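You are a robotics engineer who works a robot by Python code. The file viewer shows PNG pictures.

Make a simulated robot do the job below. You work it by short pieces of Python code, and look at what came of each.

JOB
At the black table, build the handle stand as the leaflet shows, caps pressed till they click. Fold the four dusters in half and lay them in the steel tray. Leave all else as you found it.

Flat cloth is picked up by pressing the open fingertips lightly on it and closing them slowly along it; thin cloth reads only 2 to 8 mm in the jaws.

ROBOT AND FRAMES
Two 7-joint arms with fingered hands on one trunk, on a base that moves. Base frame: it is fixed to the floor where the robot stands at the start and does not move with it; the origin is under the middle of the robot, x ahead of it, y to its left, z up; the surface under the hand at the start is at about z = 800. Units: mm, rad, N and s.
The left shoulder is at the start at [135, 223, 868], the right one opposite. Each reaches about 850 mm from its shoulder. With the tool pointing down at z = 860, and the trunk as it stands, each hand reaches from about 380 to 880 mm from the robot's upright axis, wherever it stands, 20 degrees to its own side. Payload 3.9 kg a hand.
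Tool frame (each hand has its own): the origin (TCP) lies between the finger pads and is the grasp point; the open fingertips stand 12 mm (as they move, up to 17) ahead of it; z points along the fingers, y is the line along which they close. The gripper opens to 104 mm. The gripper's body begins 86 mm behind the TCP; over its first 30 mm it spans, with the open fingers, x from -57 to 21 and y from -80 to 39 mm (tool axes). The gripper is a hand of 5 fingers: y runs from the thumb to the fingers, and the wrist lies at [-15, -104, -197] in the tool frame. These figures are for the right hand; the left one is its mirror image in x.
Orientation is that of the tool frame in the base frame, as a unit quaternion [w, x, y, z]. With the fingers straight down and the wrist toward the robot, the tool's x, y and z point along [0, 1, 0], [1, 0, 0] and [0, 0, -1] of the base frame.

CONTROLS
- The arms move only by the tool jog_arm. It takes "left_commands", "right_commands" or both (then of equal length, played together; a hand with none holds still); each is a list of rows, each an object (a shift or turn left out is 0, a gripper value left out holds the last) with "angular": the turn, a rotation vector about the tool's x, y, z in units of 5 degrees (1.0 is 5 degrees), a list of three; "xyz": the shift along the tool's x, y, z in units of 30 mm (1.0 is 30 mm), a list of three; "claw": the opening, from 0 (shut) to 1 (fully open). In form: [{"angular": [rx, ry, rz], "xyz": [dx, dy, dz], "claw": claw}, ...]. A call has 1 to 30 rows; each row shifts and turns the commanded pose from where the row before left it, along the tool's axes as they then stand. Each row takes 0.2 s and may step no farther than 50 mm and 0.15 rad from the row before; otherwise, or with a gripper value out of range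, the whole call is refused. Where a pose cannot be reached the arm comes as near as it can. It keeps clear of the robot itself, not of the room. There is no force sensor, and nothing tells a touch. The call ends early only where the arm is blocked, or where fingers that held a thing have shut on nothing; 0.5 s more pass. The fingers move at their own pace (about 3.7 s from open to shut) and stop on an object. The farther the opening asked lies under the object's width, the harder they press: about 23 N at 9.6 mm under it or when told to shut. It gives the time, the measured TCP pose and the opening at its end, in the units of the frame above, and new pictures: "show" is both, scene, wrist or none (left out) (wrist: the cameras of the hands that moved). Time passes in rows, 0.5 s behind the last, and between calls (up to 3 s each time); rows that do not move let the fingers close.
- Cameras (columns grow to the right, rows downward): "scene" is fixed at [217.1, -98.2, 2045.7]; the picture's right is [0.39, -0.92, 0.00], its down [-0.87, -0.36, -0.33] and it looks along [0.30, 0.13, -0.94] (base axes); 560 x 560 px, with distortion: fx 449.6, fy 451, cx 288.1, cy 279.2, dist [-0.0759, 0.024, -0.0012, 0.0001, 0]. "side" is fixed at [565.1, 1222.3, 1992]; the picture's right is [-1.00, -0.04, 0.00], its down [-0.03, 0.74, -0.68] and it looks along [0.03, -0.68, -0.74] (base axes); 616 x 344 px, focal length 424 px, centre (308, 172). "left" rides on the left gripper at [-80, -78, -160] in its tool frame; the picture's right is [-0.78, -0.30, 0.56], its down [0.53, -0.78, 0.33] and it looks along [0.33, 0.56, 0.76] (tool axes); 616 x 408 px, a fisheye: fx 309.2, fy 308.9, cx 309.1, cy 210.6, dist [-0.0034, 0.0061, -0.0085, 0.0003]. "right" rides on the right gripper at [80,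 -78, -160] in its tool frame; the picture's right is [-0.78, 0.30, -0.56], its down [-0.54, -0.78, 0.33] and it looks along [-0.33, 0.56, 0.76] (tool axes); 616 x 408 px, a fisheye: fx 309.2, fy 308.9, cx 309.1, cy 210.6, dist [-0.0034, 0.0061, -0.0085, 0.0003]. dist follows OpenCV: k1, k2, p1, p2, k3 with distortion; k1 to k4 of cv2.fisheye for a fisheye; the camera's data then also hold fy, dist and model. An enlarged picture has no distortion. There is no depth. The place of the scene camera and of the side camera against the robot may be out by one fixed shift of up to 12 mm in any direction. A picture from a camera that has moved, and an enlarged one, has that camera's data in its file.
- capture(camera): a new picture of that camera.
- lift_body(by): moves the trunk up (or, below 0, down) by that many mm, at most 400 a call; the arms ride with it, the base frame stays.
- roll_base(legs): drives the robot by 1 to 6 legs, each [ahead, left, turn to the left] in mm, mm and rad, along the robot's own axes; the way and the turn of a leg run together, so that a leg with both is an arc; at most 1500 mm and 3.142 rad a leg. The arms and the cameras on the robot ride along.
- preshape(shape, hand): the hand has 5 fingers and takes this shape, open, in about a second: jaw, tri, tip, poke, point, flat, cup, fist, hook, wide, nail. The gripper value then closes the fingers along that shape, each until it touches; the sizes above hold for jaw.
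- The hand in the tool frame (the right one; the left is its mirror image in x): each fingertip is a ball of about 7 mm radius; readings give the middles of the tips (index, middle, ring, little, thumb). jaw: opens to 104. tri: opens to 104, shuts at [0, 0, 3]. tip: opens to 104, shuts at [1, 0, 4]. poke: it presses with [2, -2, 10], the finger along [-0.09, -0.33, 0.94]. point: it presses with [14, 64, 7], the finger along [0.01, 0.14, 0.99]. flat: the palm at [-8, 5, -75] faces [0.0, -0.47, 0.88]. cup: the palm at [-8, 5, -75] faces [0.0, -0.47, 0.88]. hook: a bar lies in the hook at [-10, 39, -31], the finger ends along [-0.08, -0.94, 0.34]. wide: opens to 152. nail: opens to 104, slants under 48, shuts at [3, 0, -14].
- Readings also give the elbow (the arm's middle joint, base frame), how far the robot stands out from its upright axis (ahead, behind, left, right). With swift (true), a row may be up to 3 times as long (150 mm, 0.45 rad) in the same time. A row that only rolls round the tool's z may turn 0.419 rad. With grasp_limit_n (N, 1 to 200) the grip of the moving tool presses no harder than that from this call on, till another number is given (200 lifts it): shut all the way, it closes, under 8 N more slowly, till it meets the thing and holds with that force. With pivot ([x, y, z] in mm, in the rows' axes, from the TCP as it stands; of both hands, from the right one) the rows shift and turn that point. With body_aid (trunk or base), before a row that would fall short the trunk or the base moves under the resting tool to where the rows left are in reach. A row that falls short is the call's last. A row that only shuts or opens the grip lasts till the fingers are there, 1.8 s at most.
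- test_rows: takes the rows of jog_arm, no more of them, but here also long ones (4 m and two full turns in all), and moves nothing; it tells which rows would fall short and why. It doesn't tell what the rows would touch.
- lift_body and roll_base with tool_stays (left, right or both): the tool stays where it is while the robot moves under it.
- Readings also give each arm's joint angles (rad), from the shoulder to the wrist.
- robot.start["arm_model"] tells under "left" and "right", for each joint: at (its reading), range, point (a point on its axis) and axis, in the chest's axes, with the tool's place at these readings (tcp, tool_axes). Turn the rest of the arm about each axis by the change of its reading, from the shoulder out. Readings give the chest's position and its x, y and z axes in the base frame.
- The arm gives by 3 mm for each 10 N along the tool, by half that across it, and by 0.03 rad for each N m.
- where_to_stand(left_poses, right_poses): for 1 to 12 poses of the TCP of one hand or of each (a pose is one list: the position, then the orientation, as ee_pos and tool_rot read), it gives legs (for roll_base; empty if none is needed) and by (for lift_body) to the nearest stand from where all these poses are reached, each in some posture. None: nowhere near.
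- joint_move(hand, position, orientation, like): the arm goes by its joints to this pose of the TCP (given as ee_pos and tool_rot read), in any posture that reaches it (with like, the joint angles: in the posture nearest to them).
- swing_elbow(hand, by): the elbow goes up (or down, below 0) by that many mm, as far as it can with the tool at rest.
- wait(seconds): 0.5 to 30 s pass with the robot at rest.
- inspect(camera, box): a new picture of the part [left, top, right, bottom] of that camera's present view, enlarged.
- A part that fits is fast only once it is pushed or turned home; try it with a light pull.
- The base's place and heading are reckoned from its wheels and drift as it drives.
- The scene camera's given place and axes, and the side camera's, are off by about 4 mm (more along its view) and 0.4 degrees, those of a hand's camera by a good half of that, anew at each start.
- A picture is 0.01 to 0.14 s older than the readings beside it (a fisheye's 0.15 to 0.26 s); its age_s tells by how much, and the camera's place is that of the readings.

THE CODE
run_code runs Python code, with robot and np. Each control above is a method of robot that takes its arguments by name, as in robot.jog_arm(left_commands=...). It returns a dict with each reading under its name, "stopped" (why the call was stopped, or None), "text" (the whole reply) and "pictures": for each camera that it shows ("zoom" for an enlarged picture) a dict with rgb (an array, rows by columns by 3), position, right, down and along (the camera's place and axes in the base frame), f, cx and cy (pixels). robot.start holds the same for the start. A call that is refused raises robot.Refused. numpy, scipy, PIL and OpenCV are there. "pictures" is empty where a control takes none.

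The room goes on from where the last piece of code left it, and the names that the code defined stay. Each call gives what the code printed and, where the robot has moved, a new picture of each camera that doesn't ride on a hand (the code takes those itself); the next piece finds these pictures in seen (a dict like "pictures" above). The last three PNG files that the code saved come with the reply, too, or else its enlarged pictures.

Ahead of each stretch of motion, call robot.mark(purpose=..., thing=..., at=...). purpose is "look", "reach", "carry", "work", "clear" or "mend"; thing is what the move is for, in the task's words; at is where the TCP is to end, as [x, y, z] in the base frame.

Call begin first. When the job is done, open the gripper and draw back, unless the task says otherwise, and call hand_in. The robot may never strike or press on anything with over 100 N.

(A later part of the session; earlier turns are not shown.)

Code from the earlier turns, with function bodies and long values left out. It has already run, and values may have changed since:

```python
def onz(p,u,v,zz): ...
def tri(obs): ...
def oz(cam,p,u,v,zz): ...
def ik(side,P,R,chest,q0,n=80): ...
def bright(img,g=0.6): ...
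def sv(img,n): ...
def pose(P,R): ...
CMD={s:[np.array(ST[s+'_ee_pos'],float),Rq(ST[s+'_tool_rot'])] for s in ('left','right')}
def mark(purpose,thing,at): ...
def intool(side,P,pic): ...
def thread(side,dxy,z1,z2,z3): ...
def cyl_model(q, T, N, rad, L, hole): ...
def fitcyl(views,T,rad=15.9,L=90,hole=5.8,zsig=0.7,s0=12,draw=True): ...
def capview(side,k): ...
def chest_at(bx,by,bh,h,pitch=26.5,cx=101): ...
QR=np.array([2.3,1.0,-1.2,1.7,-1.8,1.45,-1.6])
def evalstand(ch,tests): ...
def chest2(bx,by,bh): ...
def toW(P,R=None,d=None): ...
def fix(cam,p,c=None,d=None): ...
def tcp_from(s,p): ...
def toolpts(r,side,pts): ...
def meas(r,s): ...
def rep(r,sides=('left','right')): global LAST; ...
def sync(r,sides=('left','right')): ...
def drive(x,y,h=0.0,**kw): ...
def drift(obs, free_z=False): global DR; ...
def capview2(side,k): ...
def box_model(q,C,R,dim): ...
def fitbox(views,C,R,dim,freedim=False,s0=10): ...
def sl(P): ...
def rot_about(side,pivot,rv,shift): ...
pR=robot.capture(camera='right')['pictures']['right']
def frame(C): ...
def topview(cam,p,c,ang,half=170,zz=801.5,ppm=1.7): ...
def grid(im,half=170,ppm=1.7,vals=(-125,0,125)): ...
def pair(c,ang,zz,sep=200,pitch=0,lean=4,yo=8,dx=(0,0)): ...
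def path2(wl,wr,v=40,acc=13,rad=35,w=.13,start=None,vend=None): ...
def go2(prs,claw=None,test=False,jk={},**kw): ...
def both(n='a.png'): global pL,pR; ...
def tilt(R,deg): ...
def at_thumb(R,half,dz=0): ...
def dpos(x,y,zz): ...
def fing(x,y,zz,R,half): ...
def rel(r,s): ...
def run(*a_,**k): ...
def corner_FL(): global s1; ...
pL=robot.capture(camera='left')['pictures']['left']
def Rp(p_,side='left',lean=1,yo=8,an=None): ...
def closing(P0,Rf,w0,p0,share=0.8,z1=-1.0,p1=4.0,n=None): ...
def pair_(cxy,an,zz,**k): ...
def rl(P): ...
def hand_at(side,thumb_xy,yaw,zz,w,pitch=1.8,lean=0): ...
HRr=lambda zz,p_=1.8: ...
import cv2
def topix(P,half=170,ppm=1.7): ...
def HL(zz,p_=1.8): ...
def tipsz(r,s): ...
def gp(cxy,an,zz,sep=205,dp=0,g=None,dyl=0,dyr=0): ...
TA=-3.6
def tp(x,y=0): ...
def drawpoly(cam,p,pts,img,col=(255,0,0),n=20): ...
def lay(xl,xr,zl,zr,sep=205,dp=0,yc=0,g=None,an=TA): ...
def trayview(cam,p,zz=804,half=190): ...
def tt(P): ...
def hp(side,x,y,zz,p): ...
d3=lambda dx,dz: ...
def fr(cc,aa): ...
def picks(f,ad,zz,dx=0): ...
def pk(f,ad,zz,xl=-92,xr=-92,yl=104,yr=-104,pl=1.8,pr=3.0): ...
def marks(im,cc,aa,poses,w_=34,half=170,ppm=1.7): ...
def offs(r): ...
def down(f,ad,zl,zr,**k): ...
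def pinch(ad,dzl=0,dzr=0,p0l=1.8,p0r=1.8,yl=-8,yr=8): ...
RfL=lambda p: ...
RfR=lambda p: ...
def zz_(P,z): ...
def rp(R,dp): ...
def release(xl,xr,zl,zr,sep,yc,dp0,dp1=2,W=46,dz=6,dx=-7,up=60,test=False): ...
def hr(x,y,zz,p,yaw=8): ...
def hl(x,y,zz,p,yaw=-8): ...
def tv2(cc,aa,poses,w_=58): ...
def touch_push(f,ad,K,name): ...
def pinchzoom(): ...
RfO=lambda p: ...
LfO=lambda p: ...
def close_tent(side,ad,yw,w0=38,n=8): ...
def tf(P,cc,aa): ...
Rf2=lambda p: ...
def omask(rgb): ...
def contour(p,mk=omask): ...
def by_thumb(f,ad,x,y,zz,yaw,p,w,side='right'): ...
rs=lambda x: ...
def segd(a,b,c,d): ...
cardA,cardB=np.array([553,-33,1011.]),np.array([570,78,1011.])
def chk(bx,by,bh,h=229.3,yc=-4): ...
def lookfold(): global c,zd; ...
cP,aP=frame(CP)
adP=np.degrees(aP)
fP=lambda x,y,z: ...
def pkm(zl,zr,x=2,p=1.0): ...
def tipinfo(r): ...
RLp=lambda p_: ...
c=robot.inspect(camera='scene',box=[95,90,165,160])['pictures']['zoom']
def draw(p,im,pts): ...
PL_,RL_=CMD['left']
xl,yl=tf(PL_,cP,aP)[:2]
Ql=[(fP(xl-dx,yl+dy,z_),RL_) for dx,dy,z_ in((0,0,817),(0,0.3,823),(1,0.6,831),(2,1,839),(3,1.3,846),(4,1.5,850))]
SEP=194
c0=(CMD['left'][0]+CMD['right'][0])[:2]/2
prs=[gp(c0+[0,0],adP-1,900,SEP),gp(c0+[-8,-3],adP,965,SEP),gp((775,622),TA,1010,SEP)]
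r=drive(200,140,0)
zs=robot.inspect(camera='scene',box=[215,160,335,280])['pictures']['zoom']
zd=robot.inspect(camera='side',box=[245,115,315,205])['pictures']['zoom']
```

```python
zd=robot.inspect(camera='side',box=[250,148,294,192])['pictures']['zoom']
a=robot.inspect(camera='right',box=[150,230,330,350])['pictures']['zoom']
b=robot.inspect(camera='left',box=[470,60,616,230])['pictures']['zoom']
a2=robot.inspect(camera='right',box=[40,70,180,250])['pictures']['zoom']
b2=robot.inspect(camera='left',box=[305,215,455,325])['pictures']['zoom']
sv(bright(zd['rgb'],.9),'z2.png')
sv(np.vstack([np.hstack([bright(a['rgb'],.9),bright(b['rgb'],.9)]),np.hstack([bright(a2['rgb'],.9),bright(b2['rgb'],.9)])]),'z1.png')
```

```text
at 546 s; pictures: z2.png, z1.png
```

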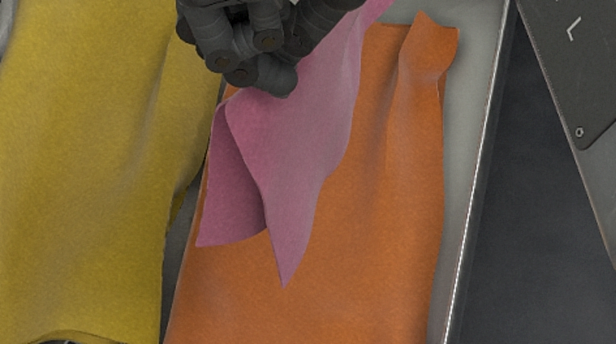

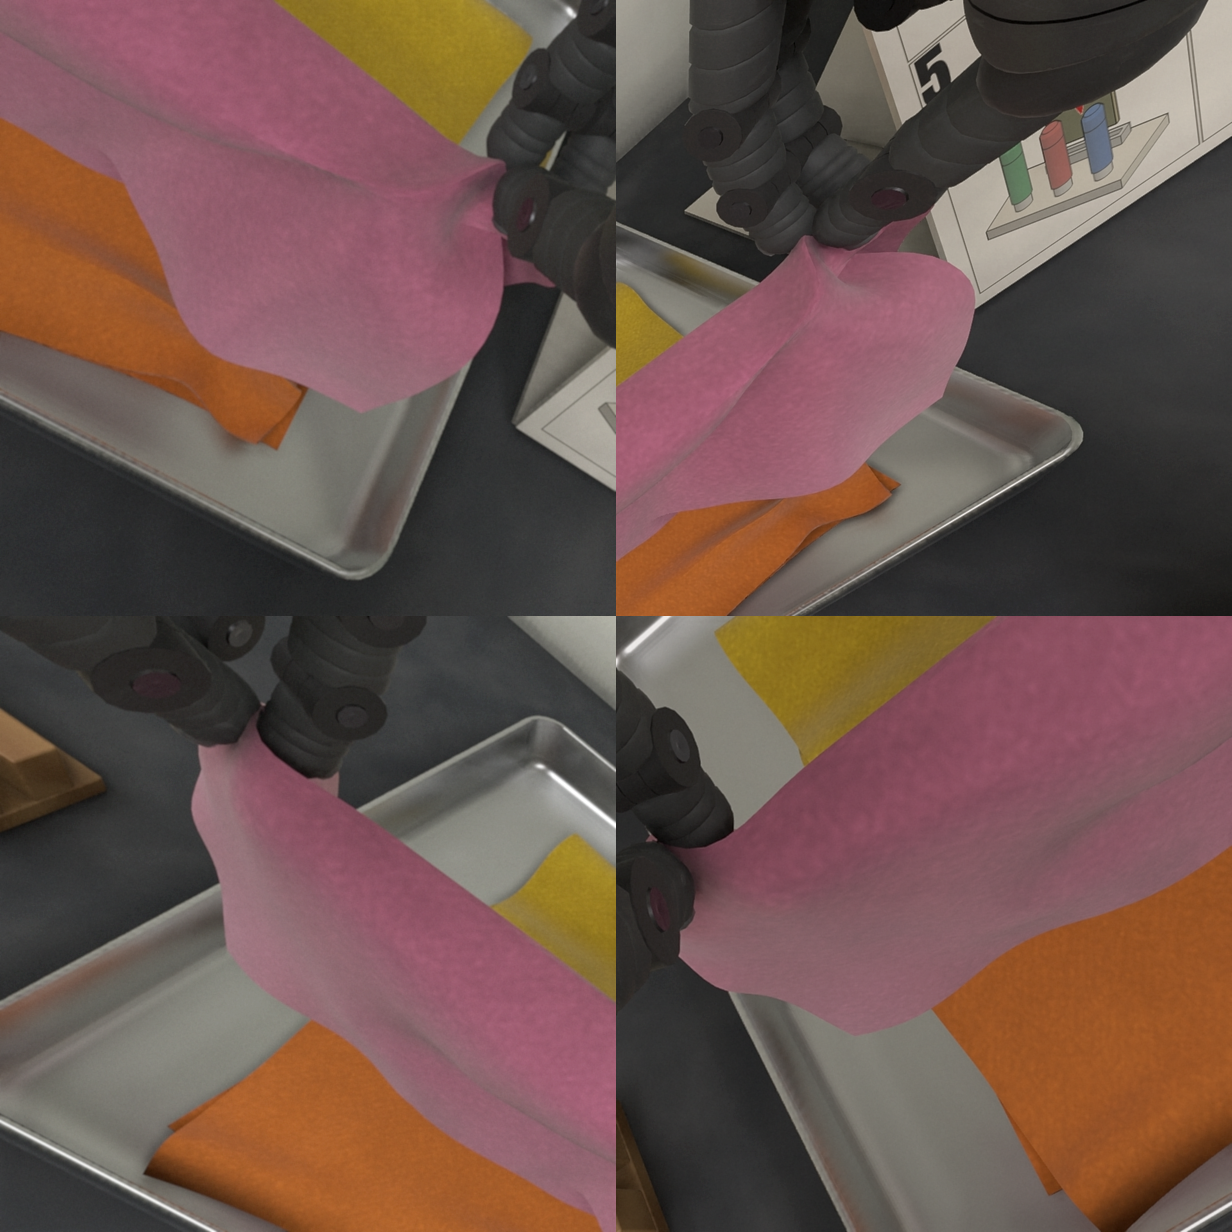

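```python
A_,B_,A2,B2,D_=fix('right',a),fix('left',b),fix('right',a2),fix('left',b2),fix('side',zd)
for n,ob in dict(RR=[(A_,360,412),(B_,942-616,399)],Rbulge=[(A_,205,345),(B_,830-616,494)],Rmid=[(A_,122,180),(B_,668-616,518)],RL=[(A2,228,947-616),(B2,855-616,1035-616)],RL3=[(A2,228,947-616),(B2,855-616,1035-616),(D_,284,288)]).items():
    X,e=tri(ob); print(n,tt(X),e)
for z_ in (880,890,900,910): print('front L at z',z_,tt(onz(D_,196,246,z_)),'rear',tt(onz(D_,284,288,z_)))
for n,(u,v) in dict(FL=(385,377),BR=(452,59),FR=(613,184)).items(): print('L',n,tt(oz('left',pL,u,v,838)))
for n,(u,v) in dict(FL=(10,199),BL=(165,63),FR=(251,375)).items(): print('R',n,tt(oz('right',pR,u,v,838)))
sv(np.hstack([trayview('left',pL,810),trayview('right',pR,810)]),'t.png')
```

```text
RR [-118.  -108.4  916.1] [0.35 0.35]
Rbulge [-121.5  -63.7  905.6] [1.08 1.08]
Rmid [-86.4 -20.8 880.6] [0.42 0.42]
RL [-78.2 124.2 887.2] [0.19 0.19]
RL3 [-80.4 123.  890.1] [0.93 1.27 2.13]
front L at z 880 [-37.1  94.7 880. ] rear [-80.4 115.2 880. ]
front L at z 890 [-39.6 103.4 890. ] rear [-82.5 123.7 890. ]
front L at z 900 [-42.1 112.  900. ] rear [-84.7 132.1 900. ]
front L at z 910 [-44.7 120.7 910. ] rear [-86.8 140.6 910. ]
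L FL [-143.4  163.3  838. ]
L BR [ 147.8 -166.8  838. ]
L FR [-142.7 -162.4  838. ]
R FL [-144.2  165.6  838. ]
R BL [148.1 168.4 838. ]
R FR [-142.4 -162.9  838. ]
at 546 s; pictures: t.png
```

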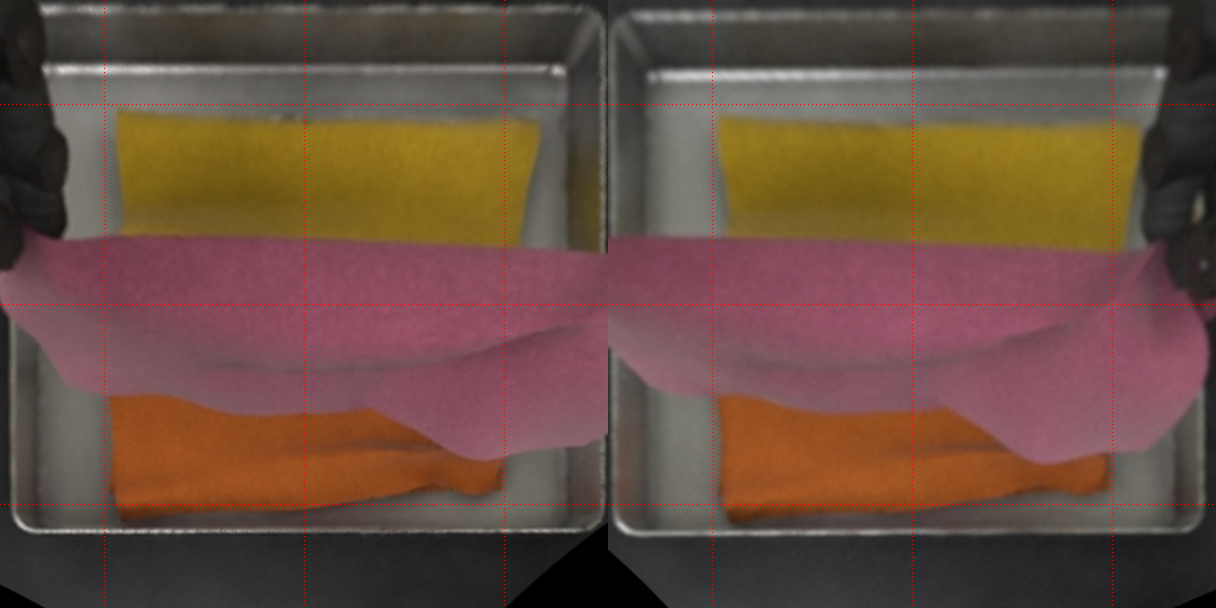

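```python
prs1=[lay(-180,-168,995,995,SEP,-24,4),lay(-196,-180,965,965,SEP,-28,4),lay(-190,-176,926,924,SEP,-28,4),lay(-110,-108,912,908,SEP,-28,4)]
go2(prs1,claw=0,test=True,v=20,acc=7,rad=22)
Lp,Rp=path2([p['left'] for p in prs1],[p['right'] for p in prs1],v=20,acc=7,rad=22)
ch=chest2(199.3,142.8,0); q=QR; dm=[]
for P,R in Rp:
    q,e,m,pts=ik('right',P,R,ch,q,30)
    body=[P+R@np.array(v) for v in([0,-80,-86],[0,-80,-116],[0,-55,-40],[-50,-70,-100],[80,-78,-160])]
    dm.append((int(segd(pts[3],pts[5],cardA,cardB)),int(min(segd(b_,b_,cardA,cardB) for b_ in body)),int(min(b_[0] for b_ in body))))
print(dm)
```

```text
every row is in reach
left fingertips at the last pose, as now bent (base frame): [[716.0, 252.0, 902.0], [711.0, 275.0, 913.0], [739.0, 284.0, 972.0], [743.0, 295.0, 977.0], [713.0, 263.0, 911.0]]
right fingertips at the last pose, as now bent (base frame): [[708.0, 77.0, 902.0], [708.0, 59.0, 901.0], [726.0, 45.0, 970.0], [727.0, 33.0, 974.0], [699.0, 71.0, 908.0]] rows 15
[(194, 103, 639), (198, 94, 633), (202, 83, 624), (205, 73, 615), (207, 63, 607), (204, 54, 601), (194, 41, 597), (179, 31, 596), (162, 33, 597), (151, 44, 604), (149, 52, 617), (149, 66, 633), (149, 81, 650), (150, 92, 661), (150, 98, 667)]
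at 546 s; pictures: scene, side
```

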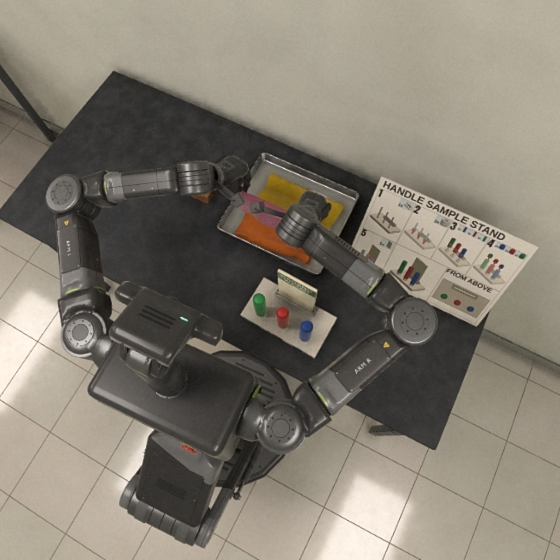

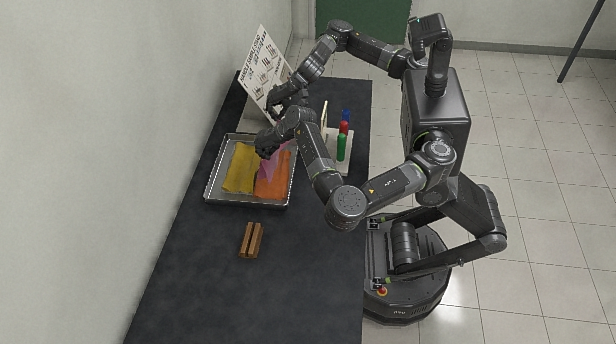

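```python
mark('carry','pink duster',lay(-5,-5,835,835,SEP,-40,4)['right'][0])
r=go2(prs1[:3],claw=0,v=20,acc=7,rad=22)
both('h1.png')
zd=robot.inspect(camera='side',box=[255,135,335,210])['pictures']['zoom']; sv(bright(zd['rgb'],.9),'z2.png')
```

```text
t 549.1 stopped None chest [199.5, 143.4, 1116.9] base [199.3, 142.7, -0.001]
left [633.97 268.38 925.71] meas-cmd [ 0.27  0.9  -0.29] [ 0.05 -0.15 -0.07] open 0.3 q [1.639, 0.693, -1.424, 1.923, 1.414, -1.593, 1.031] elb [502.0, 560.0, 1110.0]
right [635.35  73.98 924.61] meas-cmd [-0.18  0.48  0.61] [-0.21 -0.02 -0.2 ] open 4.3 q [1.681, 0.531, -1.484, 1.861, -1.731, 1.607, -1.848] elb [529.0, -229.0, 1121.0]
at 549 s; pictures: scene, side, h1.png, z2.png
```

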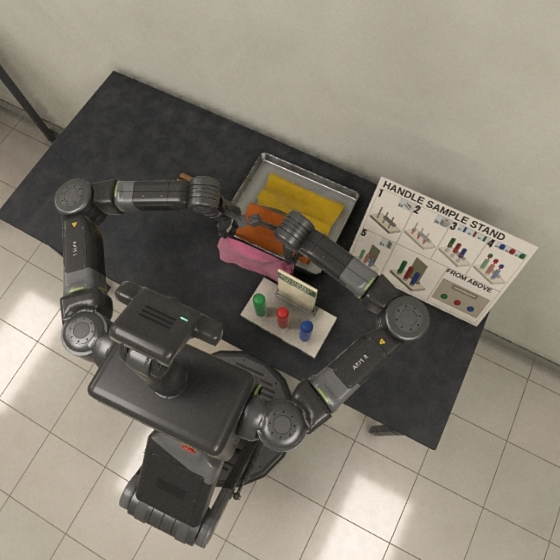

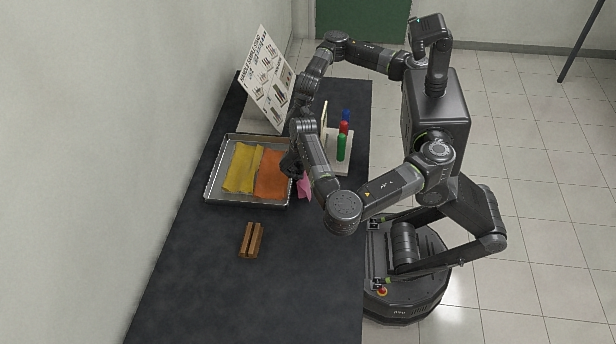

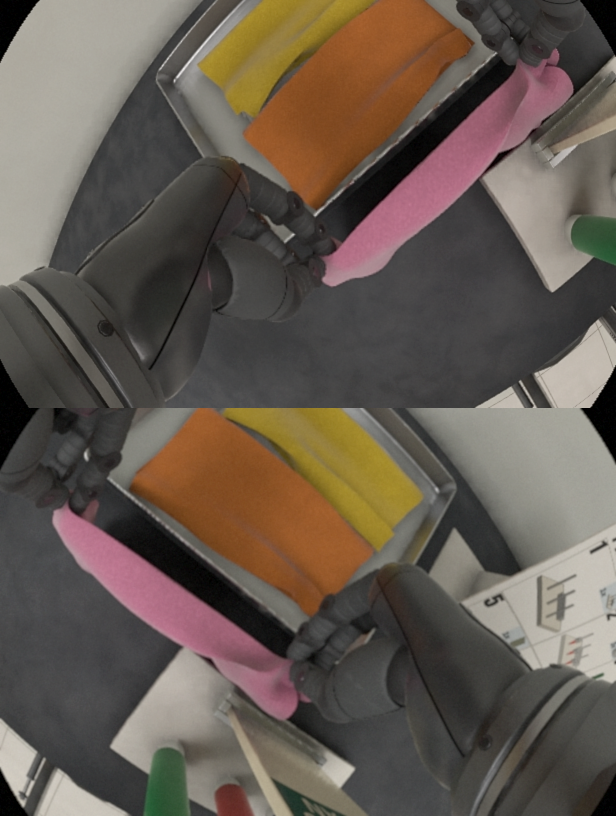

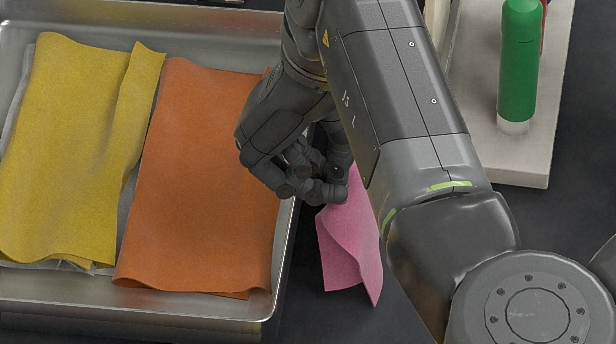

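```python
prs=[lay(-125,-122,914,910,SEP,-28,4),lay(-72,-76,903,898,SEP,-30,4)]
r=go2(prs,claw=0,v=16,acc=6,rad=22)
def lookp():
    global zd,c
    both('h1.png')
    zd=robot.inspect(camera='side',box=[238,165,302,209])['pictures']['zoom']; sv(bright(zd['rgb'],.9),'z2.png')
    c=robot.inspect(camera='scene',box=[215,170,335,290])['pictures']['zoom']; sv(np.hstack([cv2.resize(bright(c['rgb'],.9),(608,608)),trayview('scene',c,815)]),'t.png')
lookp()
```

```text
t 552.5 stopped None chest [200.0, 143.2, 1117.8] base [199.3, 142.7, -0.001]
left [750.96 261.08 902.81] meas-cmd [-0.52  0.82 -0.19] [-0.24 -0.21 -0.12] open 0.3 q [1.611, 0.471, -1.447, 1.36, 1.393, -1.52, 0.696] elb [538.0, 497.0, 1102.0]
right [735.44  67.51 897.71] meas-cmd [ 0.12  0.5  -0.29] [-0.17  0.17 -0.12] open 4.3 q [1.637, 0.4, -1.506, 1.396, -1.751, 1.524, -2.173] elb [546.0, -190.0, 1108.0]
at 553 s; pictures: scene, side, h1.png, z2.png, t.png
```

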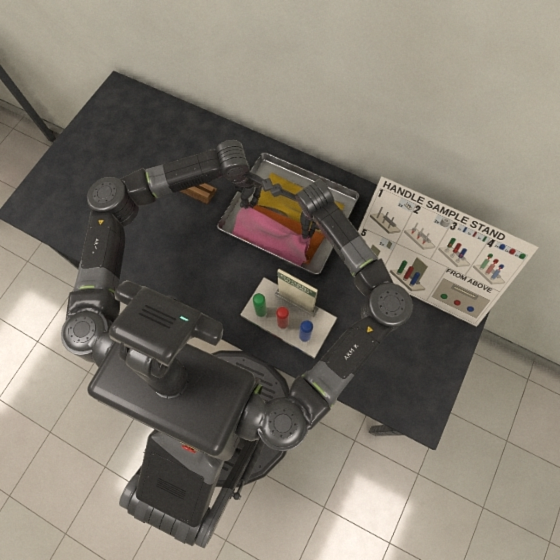

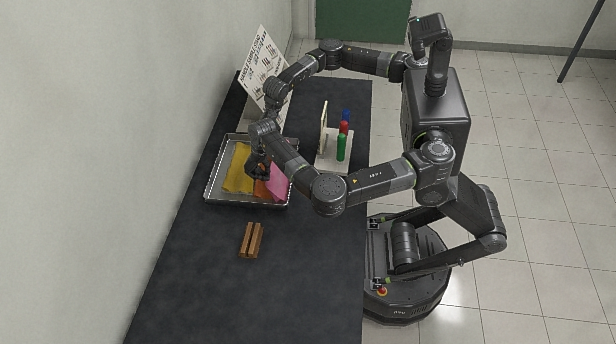

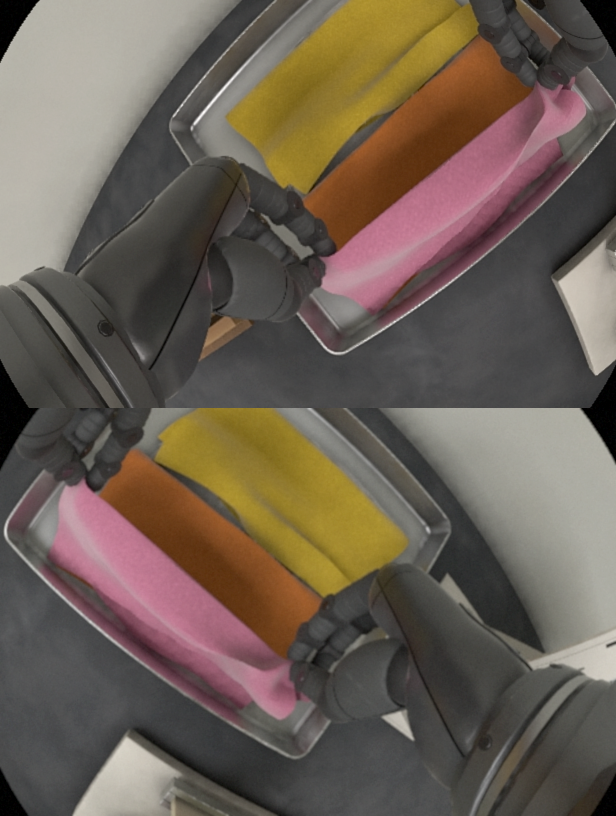

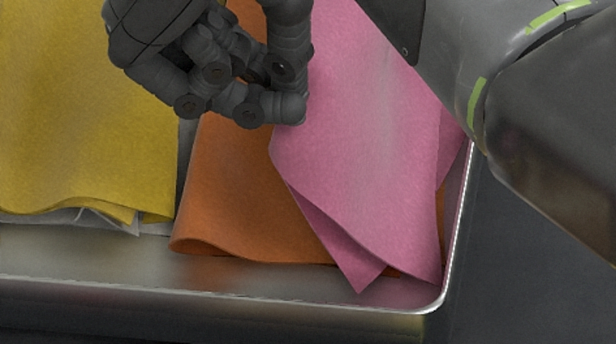

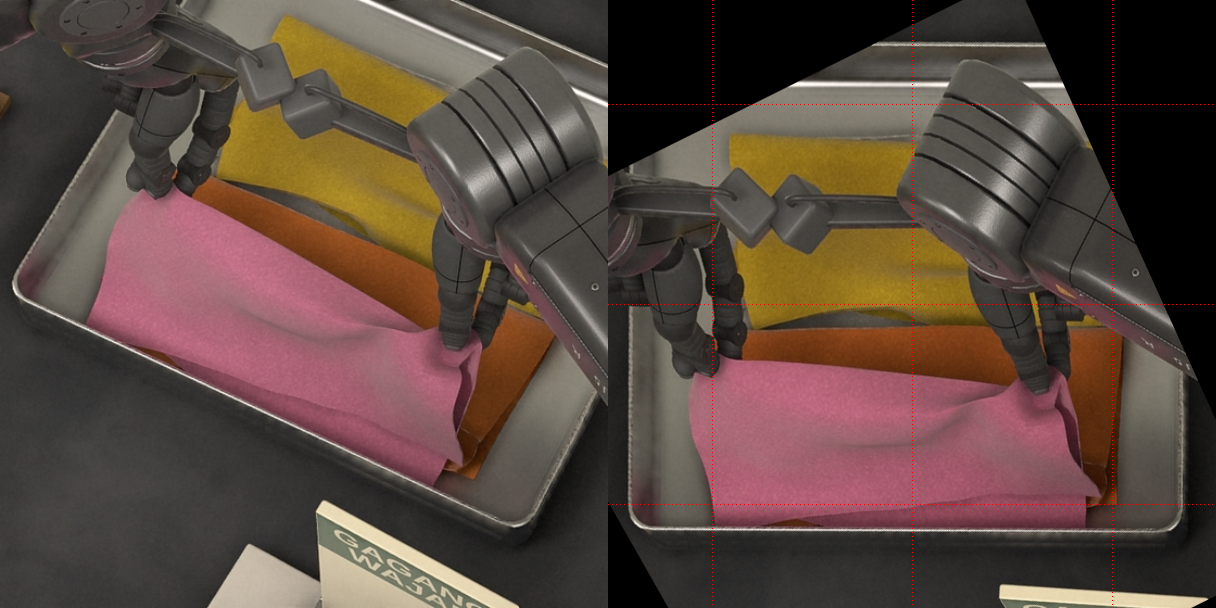

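```python
prs=[lay(-40,-44,884,882,SEP,-34,3),lay(-10,-14,846,846,SEP,-42,2)]
mark('work','pink duster',prs[-1]['right'][0])
r=go2(prs,claw=0,v=13,acc=6,rad=22)
lookp()
```

```text
t 555.0 stopped None chest [200.7, 143.1, 1117.8] base [199.3, 142.7, -0.001]
left [814.45 255.28 845.31] meas-cmd [ 1.21  0.87 -0.69] [ 0.12  0.07 -0.12] open 0.3 q [1.566, -0.002, -1.459, 0.347, 1.436, -1.55, 0.162] elb [563.0, 346.0, 1085.0]
right [798.13  61.21 845.71] meas-cmd [ 1.06  0.12 -0.29] [-0.05 -0.   -0.19] open 4.0 q [1.566, 0.073, -1.513, 0.59, -1.651, 1.548, -2.651] elb [563.0, -84.0, 1085.0]
at 555 s; pictures: scene, side, h1.png, z2.png, t.png
```

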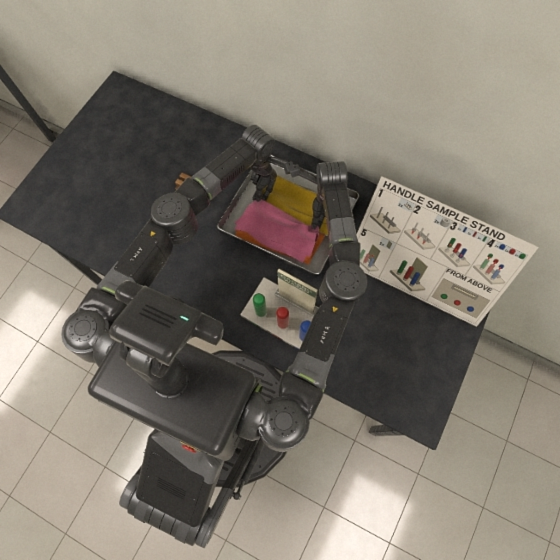

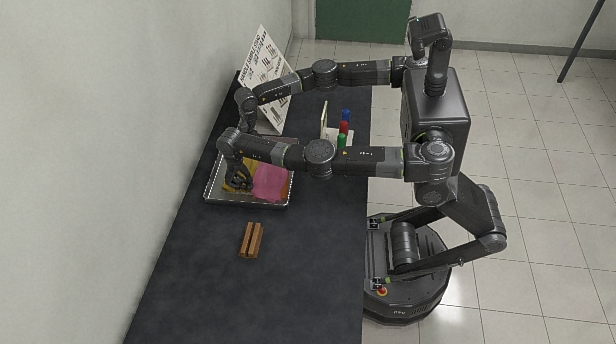

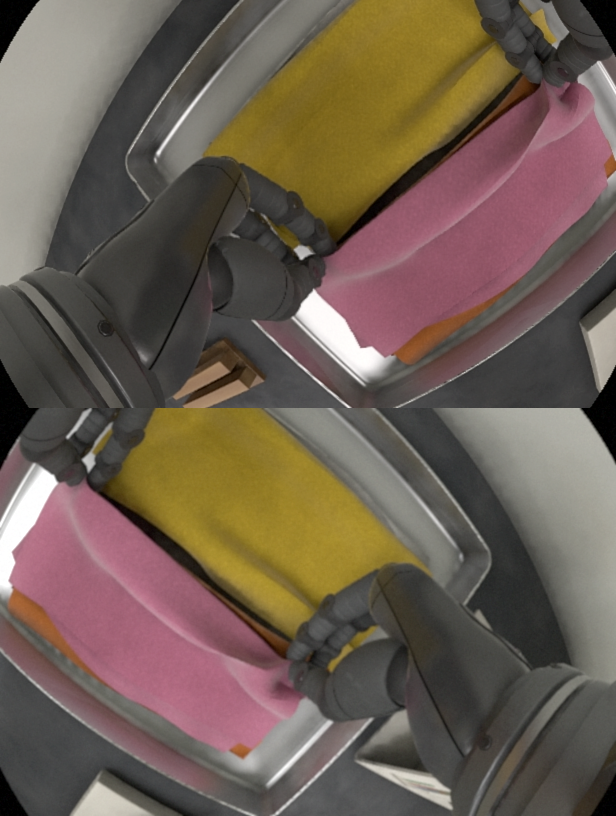

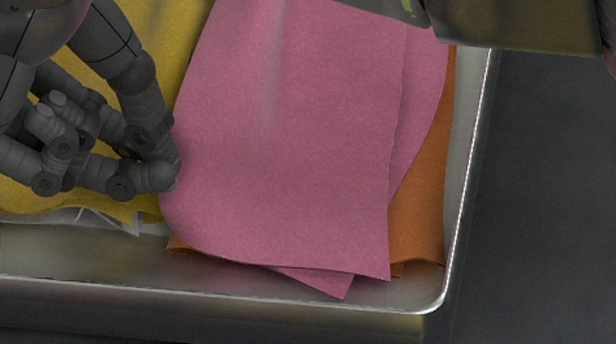

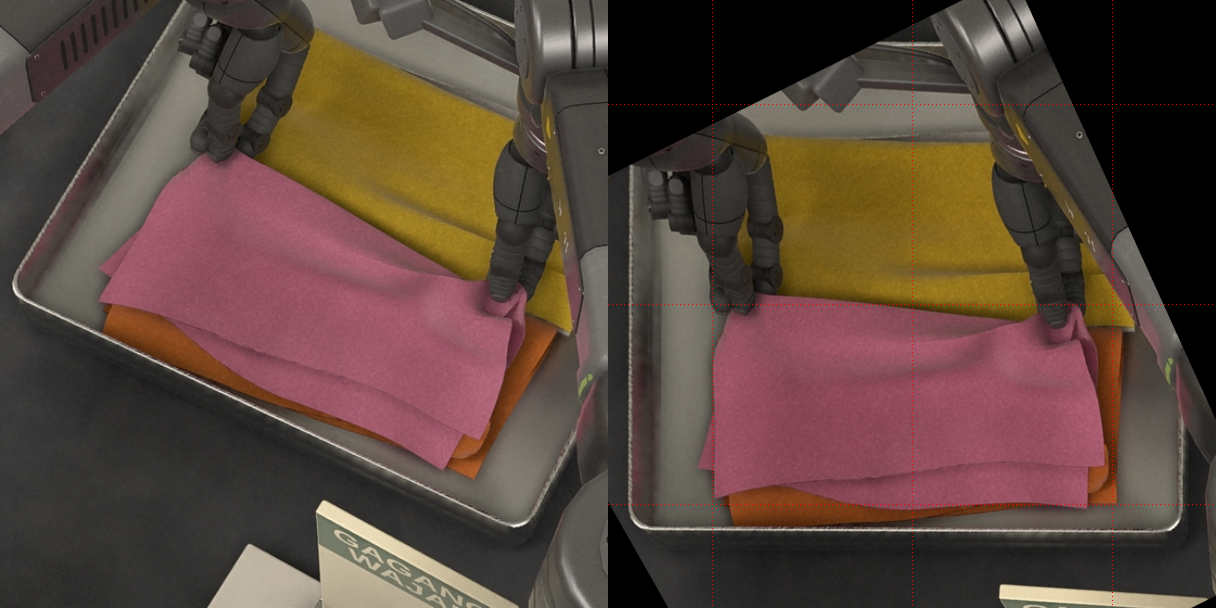

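```python
prs=[lay(-36,-48,876,893,SEP,-32,3),lay(-56,-91,895,918,SEP,-22,3)]
mark('mend','pink duster',prs[-1]['right'][0])
r=go2(prs,claw=0,v=14,acc=6,rad=22)
lookp()
```

```text
t 557.6 stopped None chest [200.0, 143.1, 1117.1] base [199.3, 142.7, -0.001]
left [766.95 257.76 894.31] meas-cmd [-0.29  1.72 -0.69] [ 0.09  0.04 -0.28] open 0.3 q [1.6, 0.506, -1.466, 1.435, 1.292, -1.405, 0.747] elb [533.0, 506.9, 1098.0]
right [720.44  69.53 918.01] meas-cmd [0.02 0.35 0.01] [0.09 0.05 0.05] open 4.0 q [1.677, 0.476, -1.511, 1.614, -1.836, 1.494, -2.028] elb [537.0, -213.0, 1120.0]
at 558 s; pictures: scene, side, h1.png, z2.png, t.png
```

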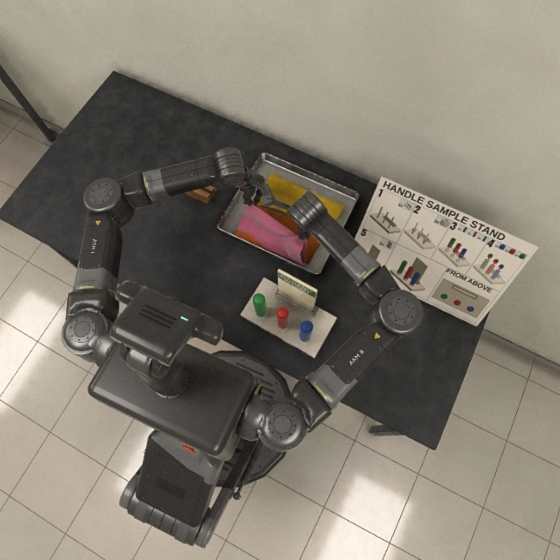

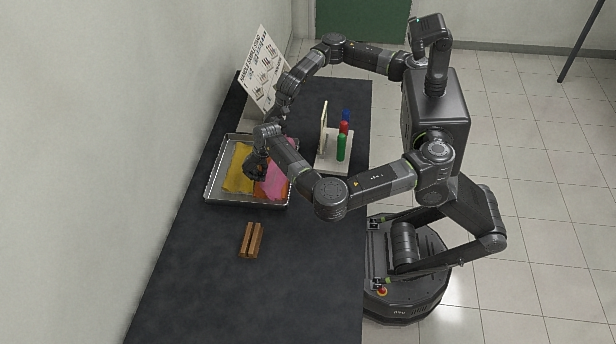

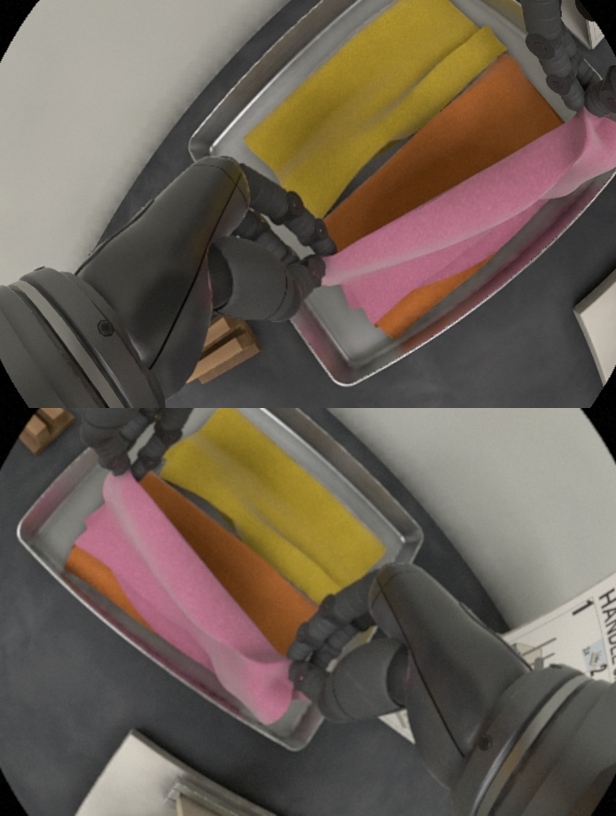

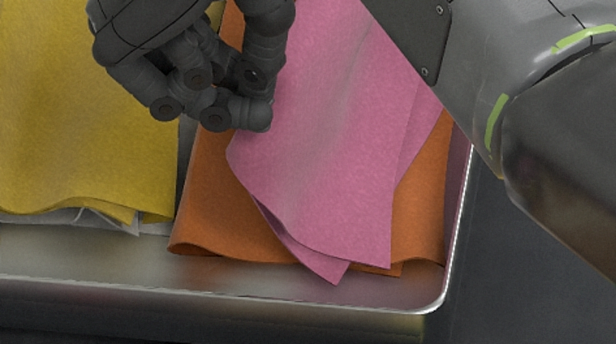

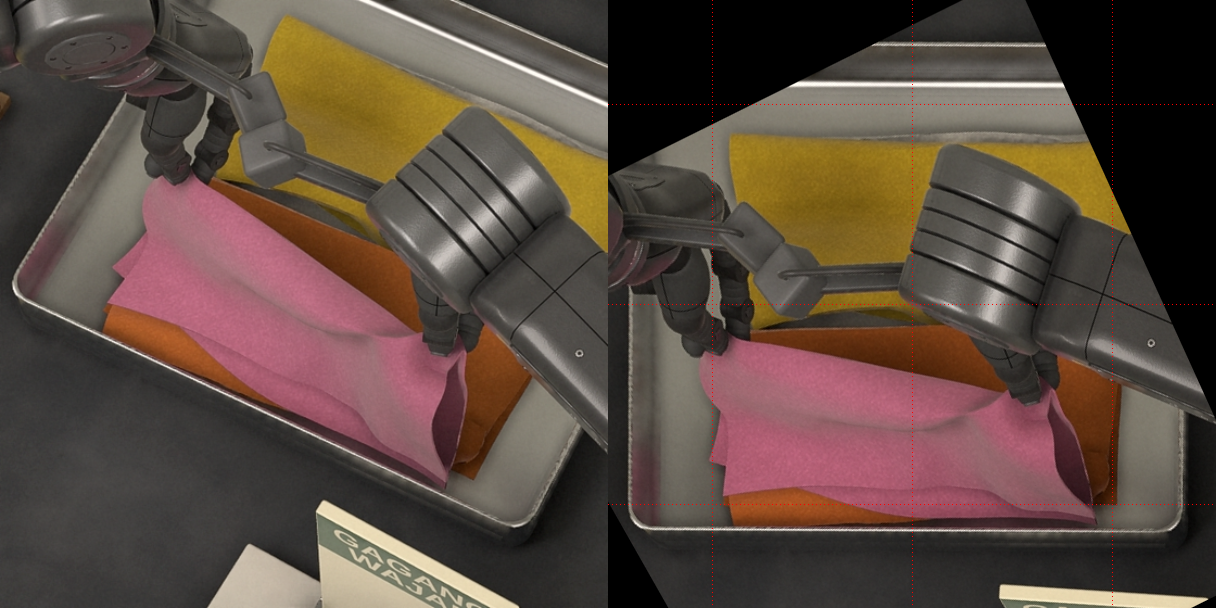

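```python
c2=robot.inspect(camera='scene',box=[283,228,323,273])['pictures']['zoom']
a=robot.inspect(camera='right',box=[170,220,320,350])['pictures']['zoom']
sv(np.hstack([bright(c2['rgb'],.8),cv2.resize(bright(a['rgb'],.9),(560,560))]),'z1.png')
```

```text
at 558 s; pictures: z1.png
```

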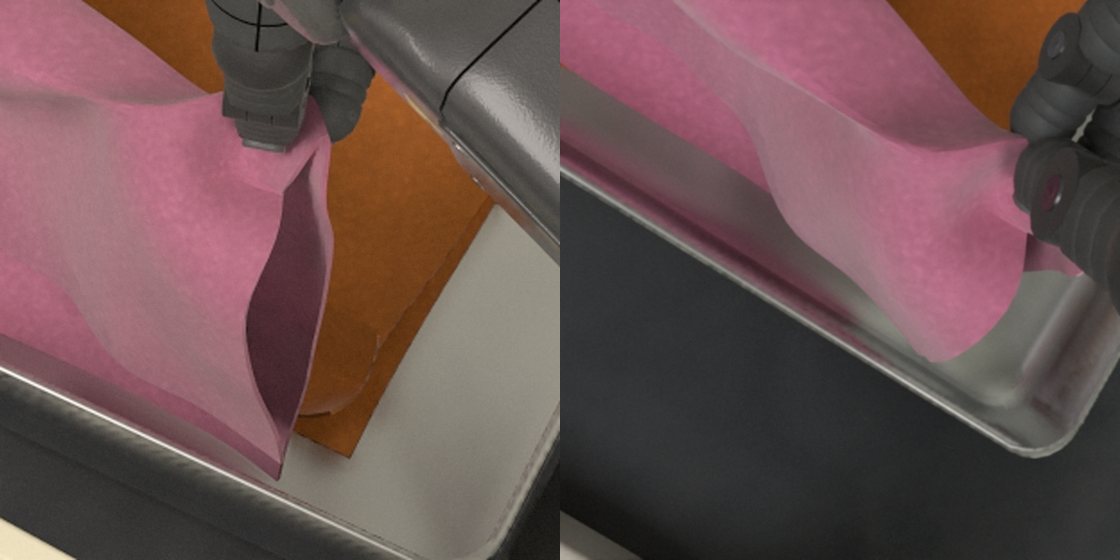

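```python
prs=[lay(-53,-88,889,901,SEP,-22,3),lay(-32,-66,872,877,SEP,-30,3),lay(-12,-47,846,846,SEP,-38,2)]
mark('work','pink duster',prs[-1]['right'][0])
r=go2(prs,claw=0,v=12,acc=6,rad=12)
lookp()
```

```text
t 559.9 stopped None chest [200.6, 142.9, 1117.1] base [199.3, 142.7, -0.001]
left [811.14 253.58 845.81] meas-cmd [ 0.    0.62 -0.19] [ 0.03  0.06 -0.23] open 0.3 q [1.555, 0.147, -1.468, 0.66, 1.424, -1.506, 0.325] elb [563.0, 394.0, 1081.0]
right [763.73  64.86 846.11] meas-cmd [-0.49  0.14  0.11] [-0.08 -0.03  0.14] open 4.0 q [1.562, 0.264, -1.532, 1.038, -1.688, 1.506, -2.395] elb [557.0, -146.0, 1083.0]
at 560 s; pictures: scene, side, h1.png, z2.png, t.png
```

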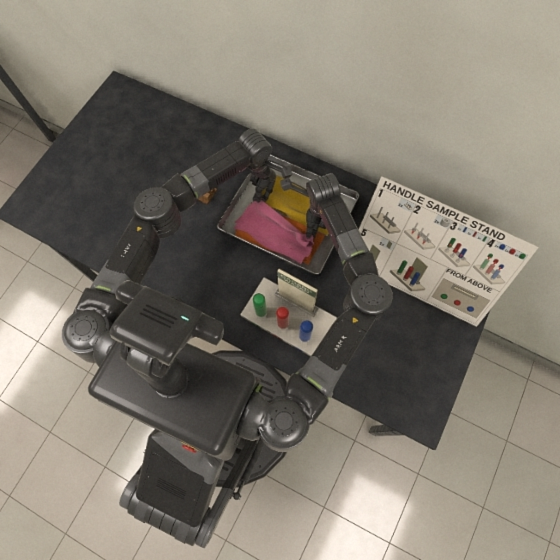

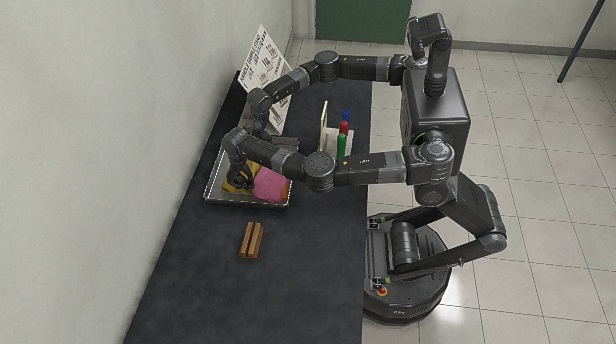

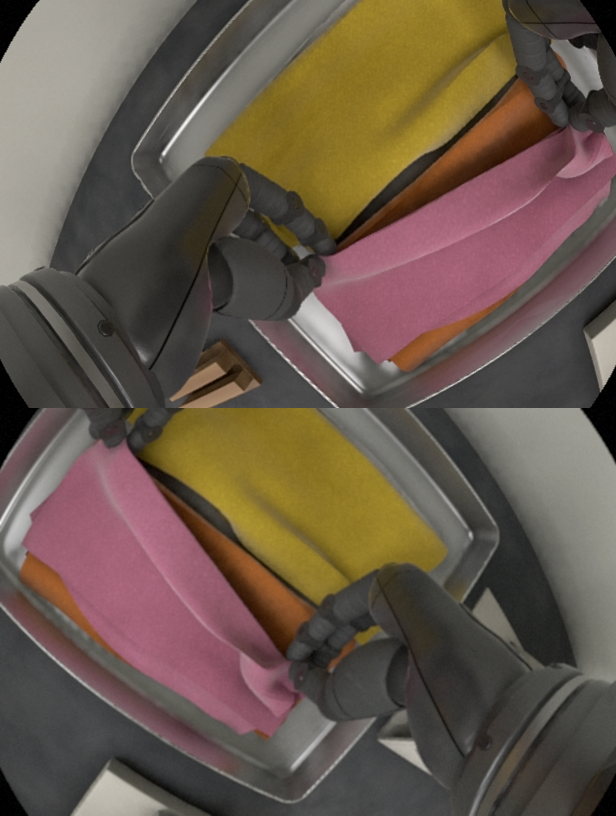

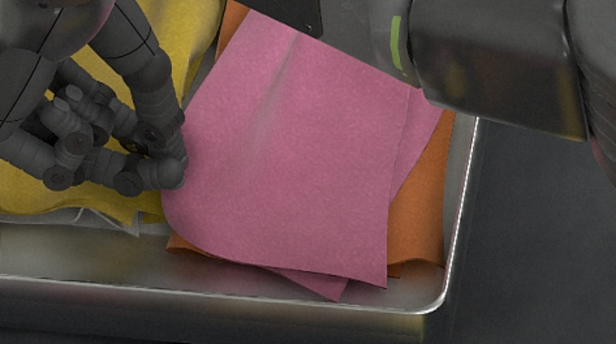

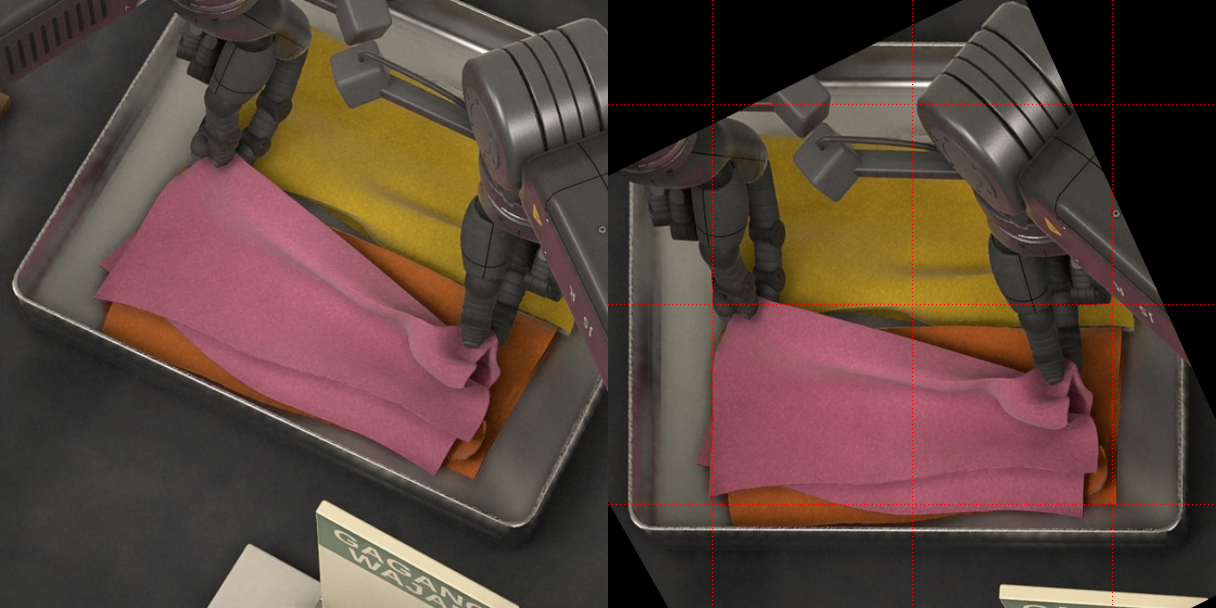

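```python
c2=robot.inspect(camera='scene',box=[281,226,326,271])['pictures']['zoom']
a=robot.inspect(camera='right',box=[170,220,320,350])['pictures']['zoom']
sv(np.hstack([bright(c2['rgb'],.8),cv2.resize(bright(a['rgb'],.9),(560,560))]),'z1.png')
b=robot.inspect(camera='left',box=[500,110,616,270])['pictures']['zoom']; sv(bright(b['rgb'],.9),'z2.png')
```

```text
at 560 s; pictures: z1.png, z2.png
```

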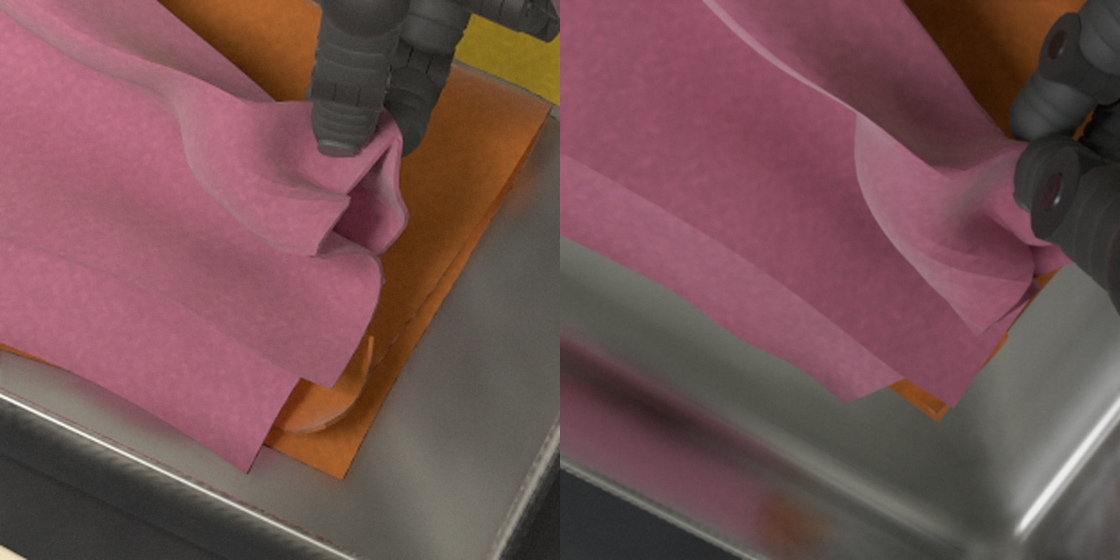

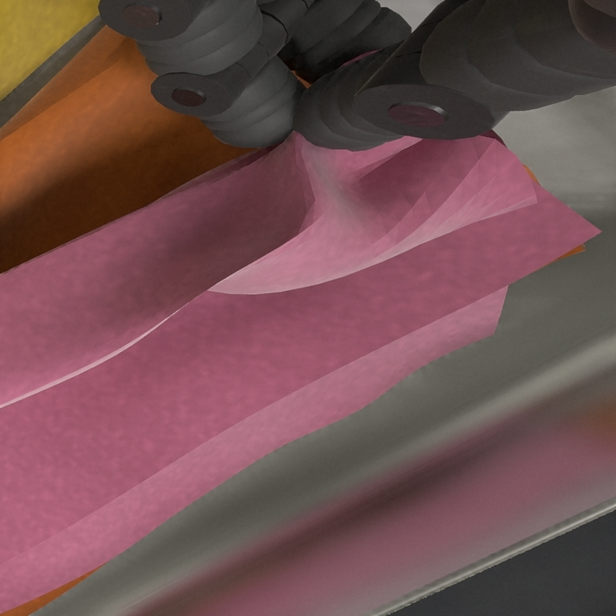

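```python
C2,A_,B_=fix('scene',c2),fix('right',a),fix('left',b)
for n,ob in dict(top=[(C2,334,387),(A_,390*1.1,405*1.1),(B_,600,232)],top2=[(A_,390*1.1,405*1.1),(B_,600,232)],low=[(C2,248,472),(A_,288*1.1,403*1.1),(B_,495,332)],low2=[(A_,288*1.1,403*1.1),(B_,495,332)],S=[(C2,316,255),(A_,420*1.1,333*1.1),(B_,537,202)]).items():
    X,e=tri(ob); print(n,tt(X),e)
```

```text
top [-107.1 -117.2  821.6] [0.15 0.4  0.28]
top2 [-105.8 -115.6  824.3] [0.21 0.21]
low [-127.7 -105.8  800.8] [0.67 1.07 0.41]
low2 [-127.2 -105.7  801.4] [0.74 0.74]
S [ -85.3 -101.9  839.8] [0.78 1.28 0.57]
at 560 s; pictures: none, as the robot has not moved
```

```python
prs=[lay(-11,-30,848,852,SEP,-37,2),lay(-7,-10,843,845,SEP,-36,2)]
mark('work','pink duster',prs[-1]['right'][0])
r=go2(prs,claw=0,v=9,acc=5,rad=12)
lookp()
```

```text
t 561.5 stopped None chest [200.9, 143.1, 1117.1] base [199.3, 142.7, -0.001]
left [815.95 255.08 842.21] meas-cmd [-0.28  0.85 -0.79] [ 0.21 -0.01 -0.22] open 0.3 q [1.548, 0.169, -1.466, 0.703, 1.405, -1.473, 0.346] elb [562.0, 401.0, 1079.0]
right [801.13  61.1  844.91] meas-cmd [ 0.07  0.27 -0.09] [0.12 0.21 0.07] open 4.0 q [1.569, 0.173, -1.529, 0.81, -1.695, 1.468, -2.531] elb [562.0, -117.0, 1085.0]
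at 561 s; pictures: scene, side, h1.png, z2.png, t.png
```

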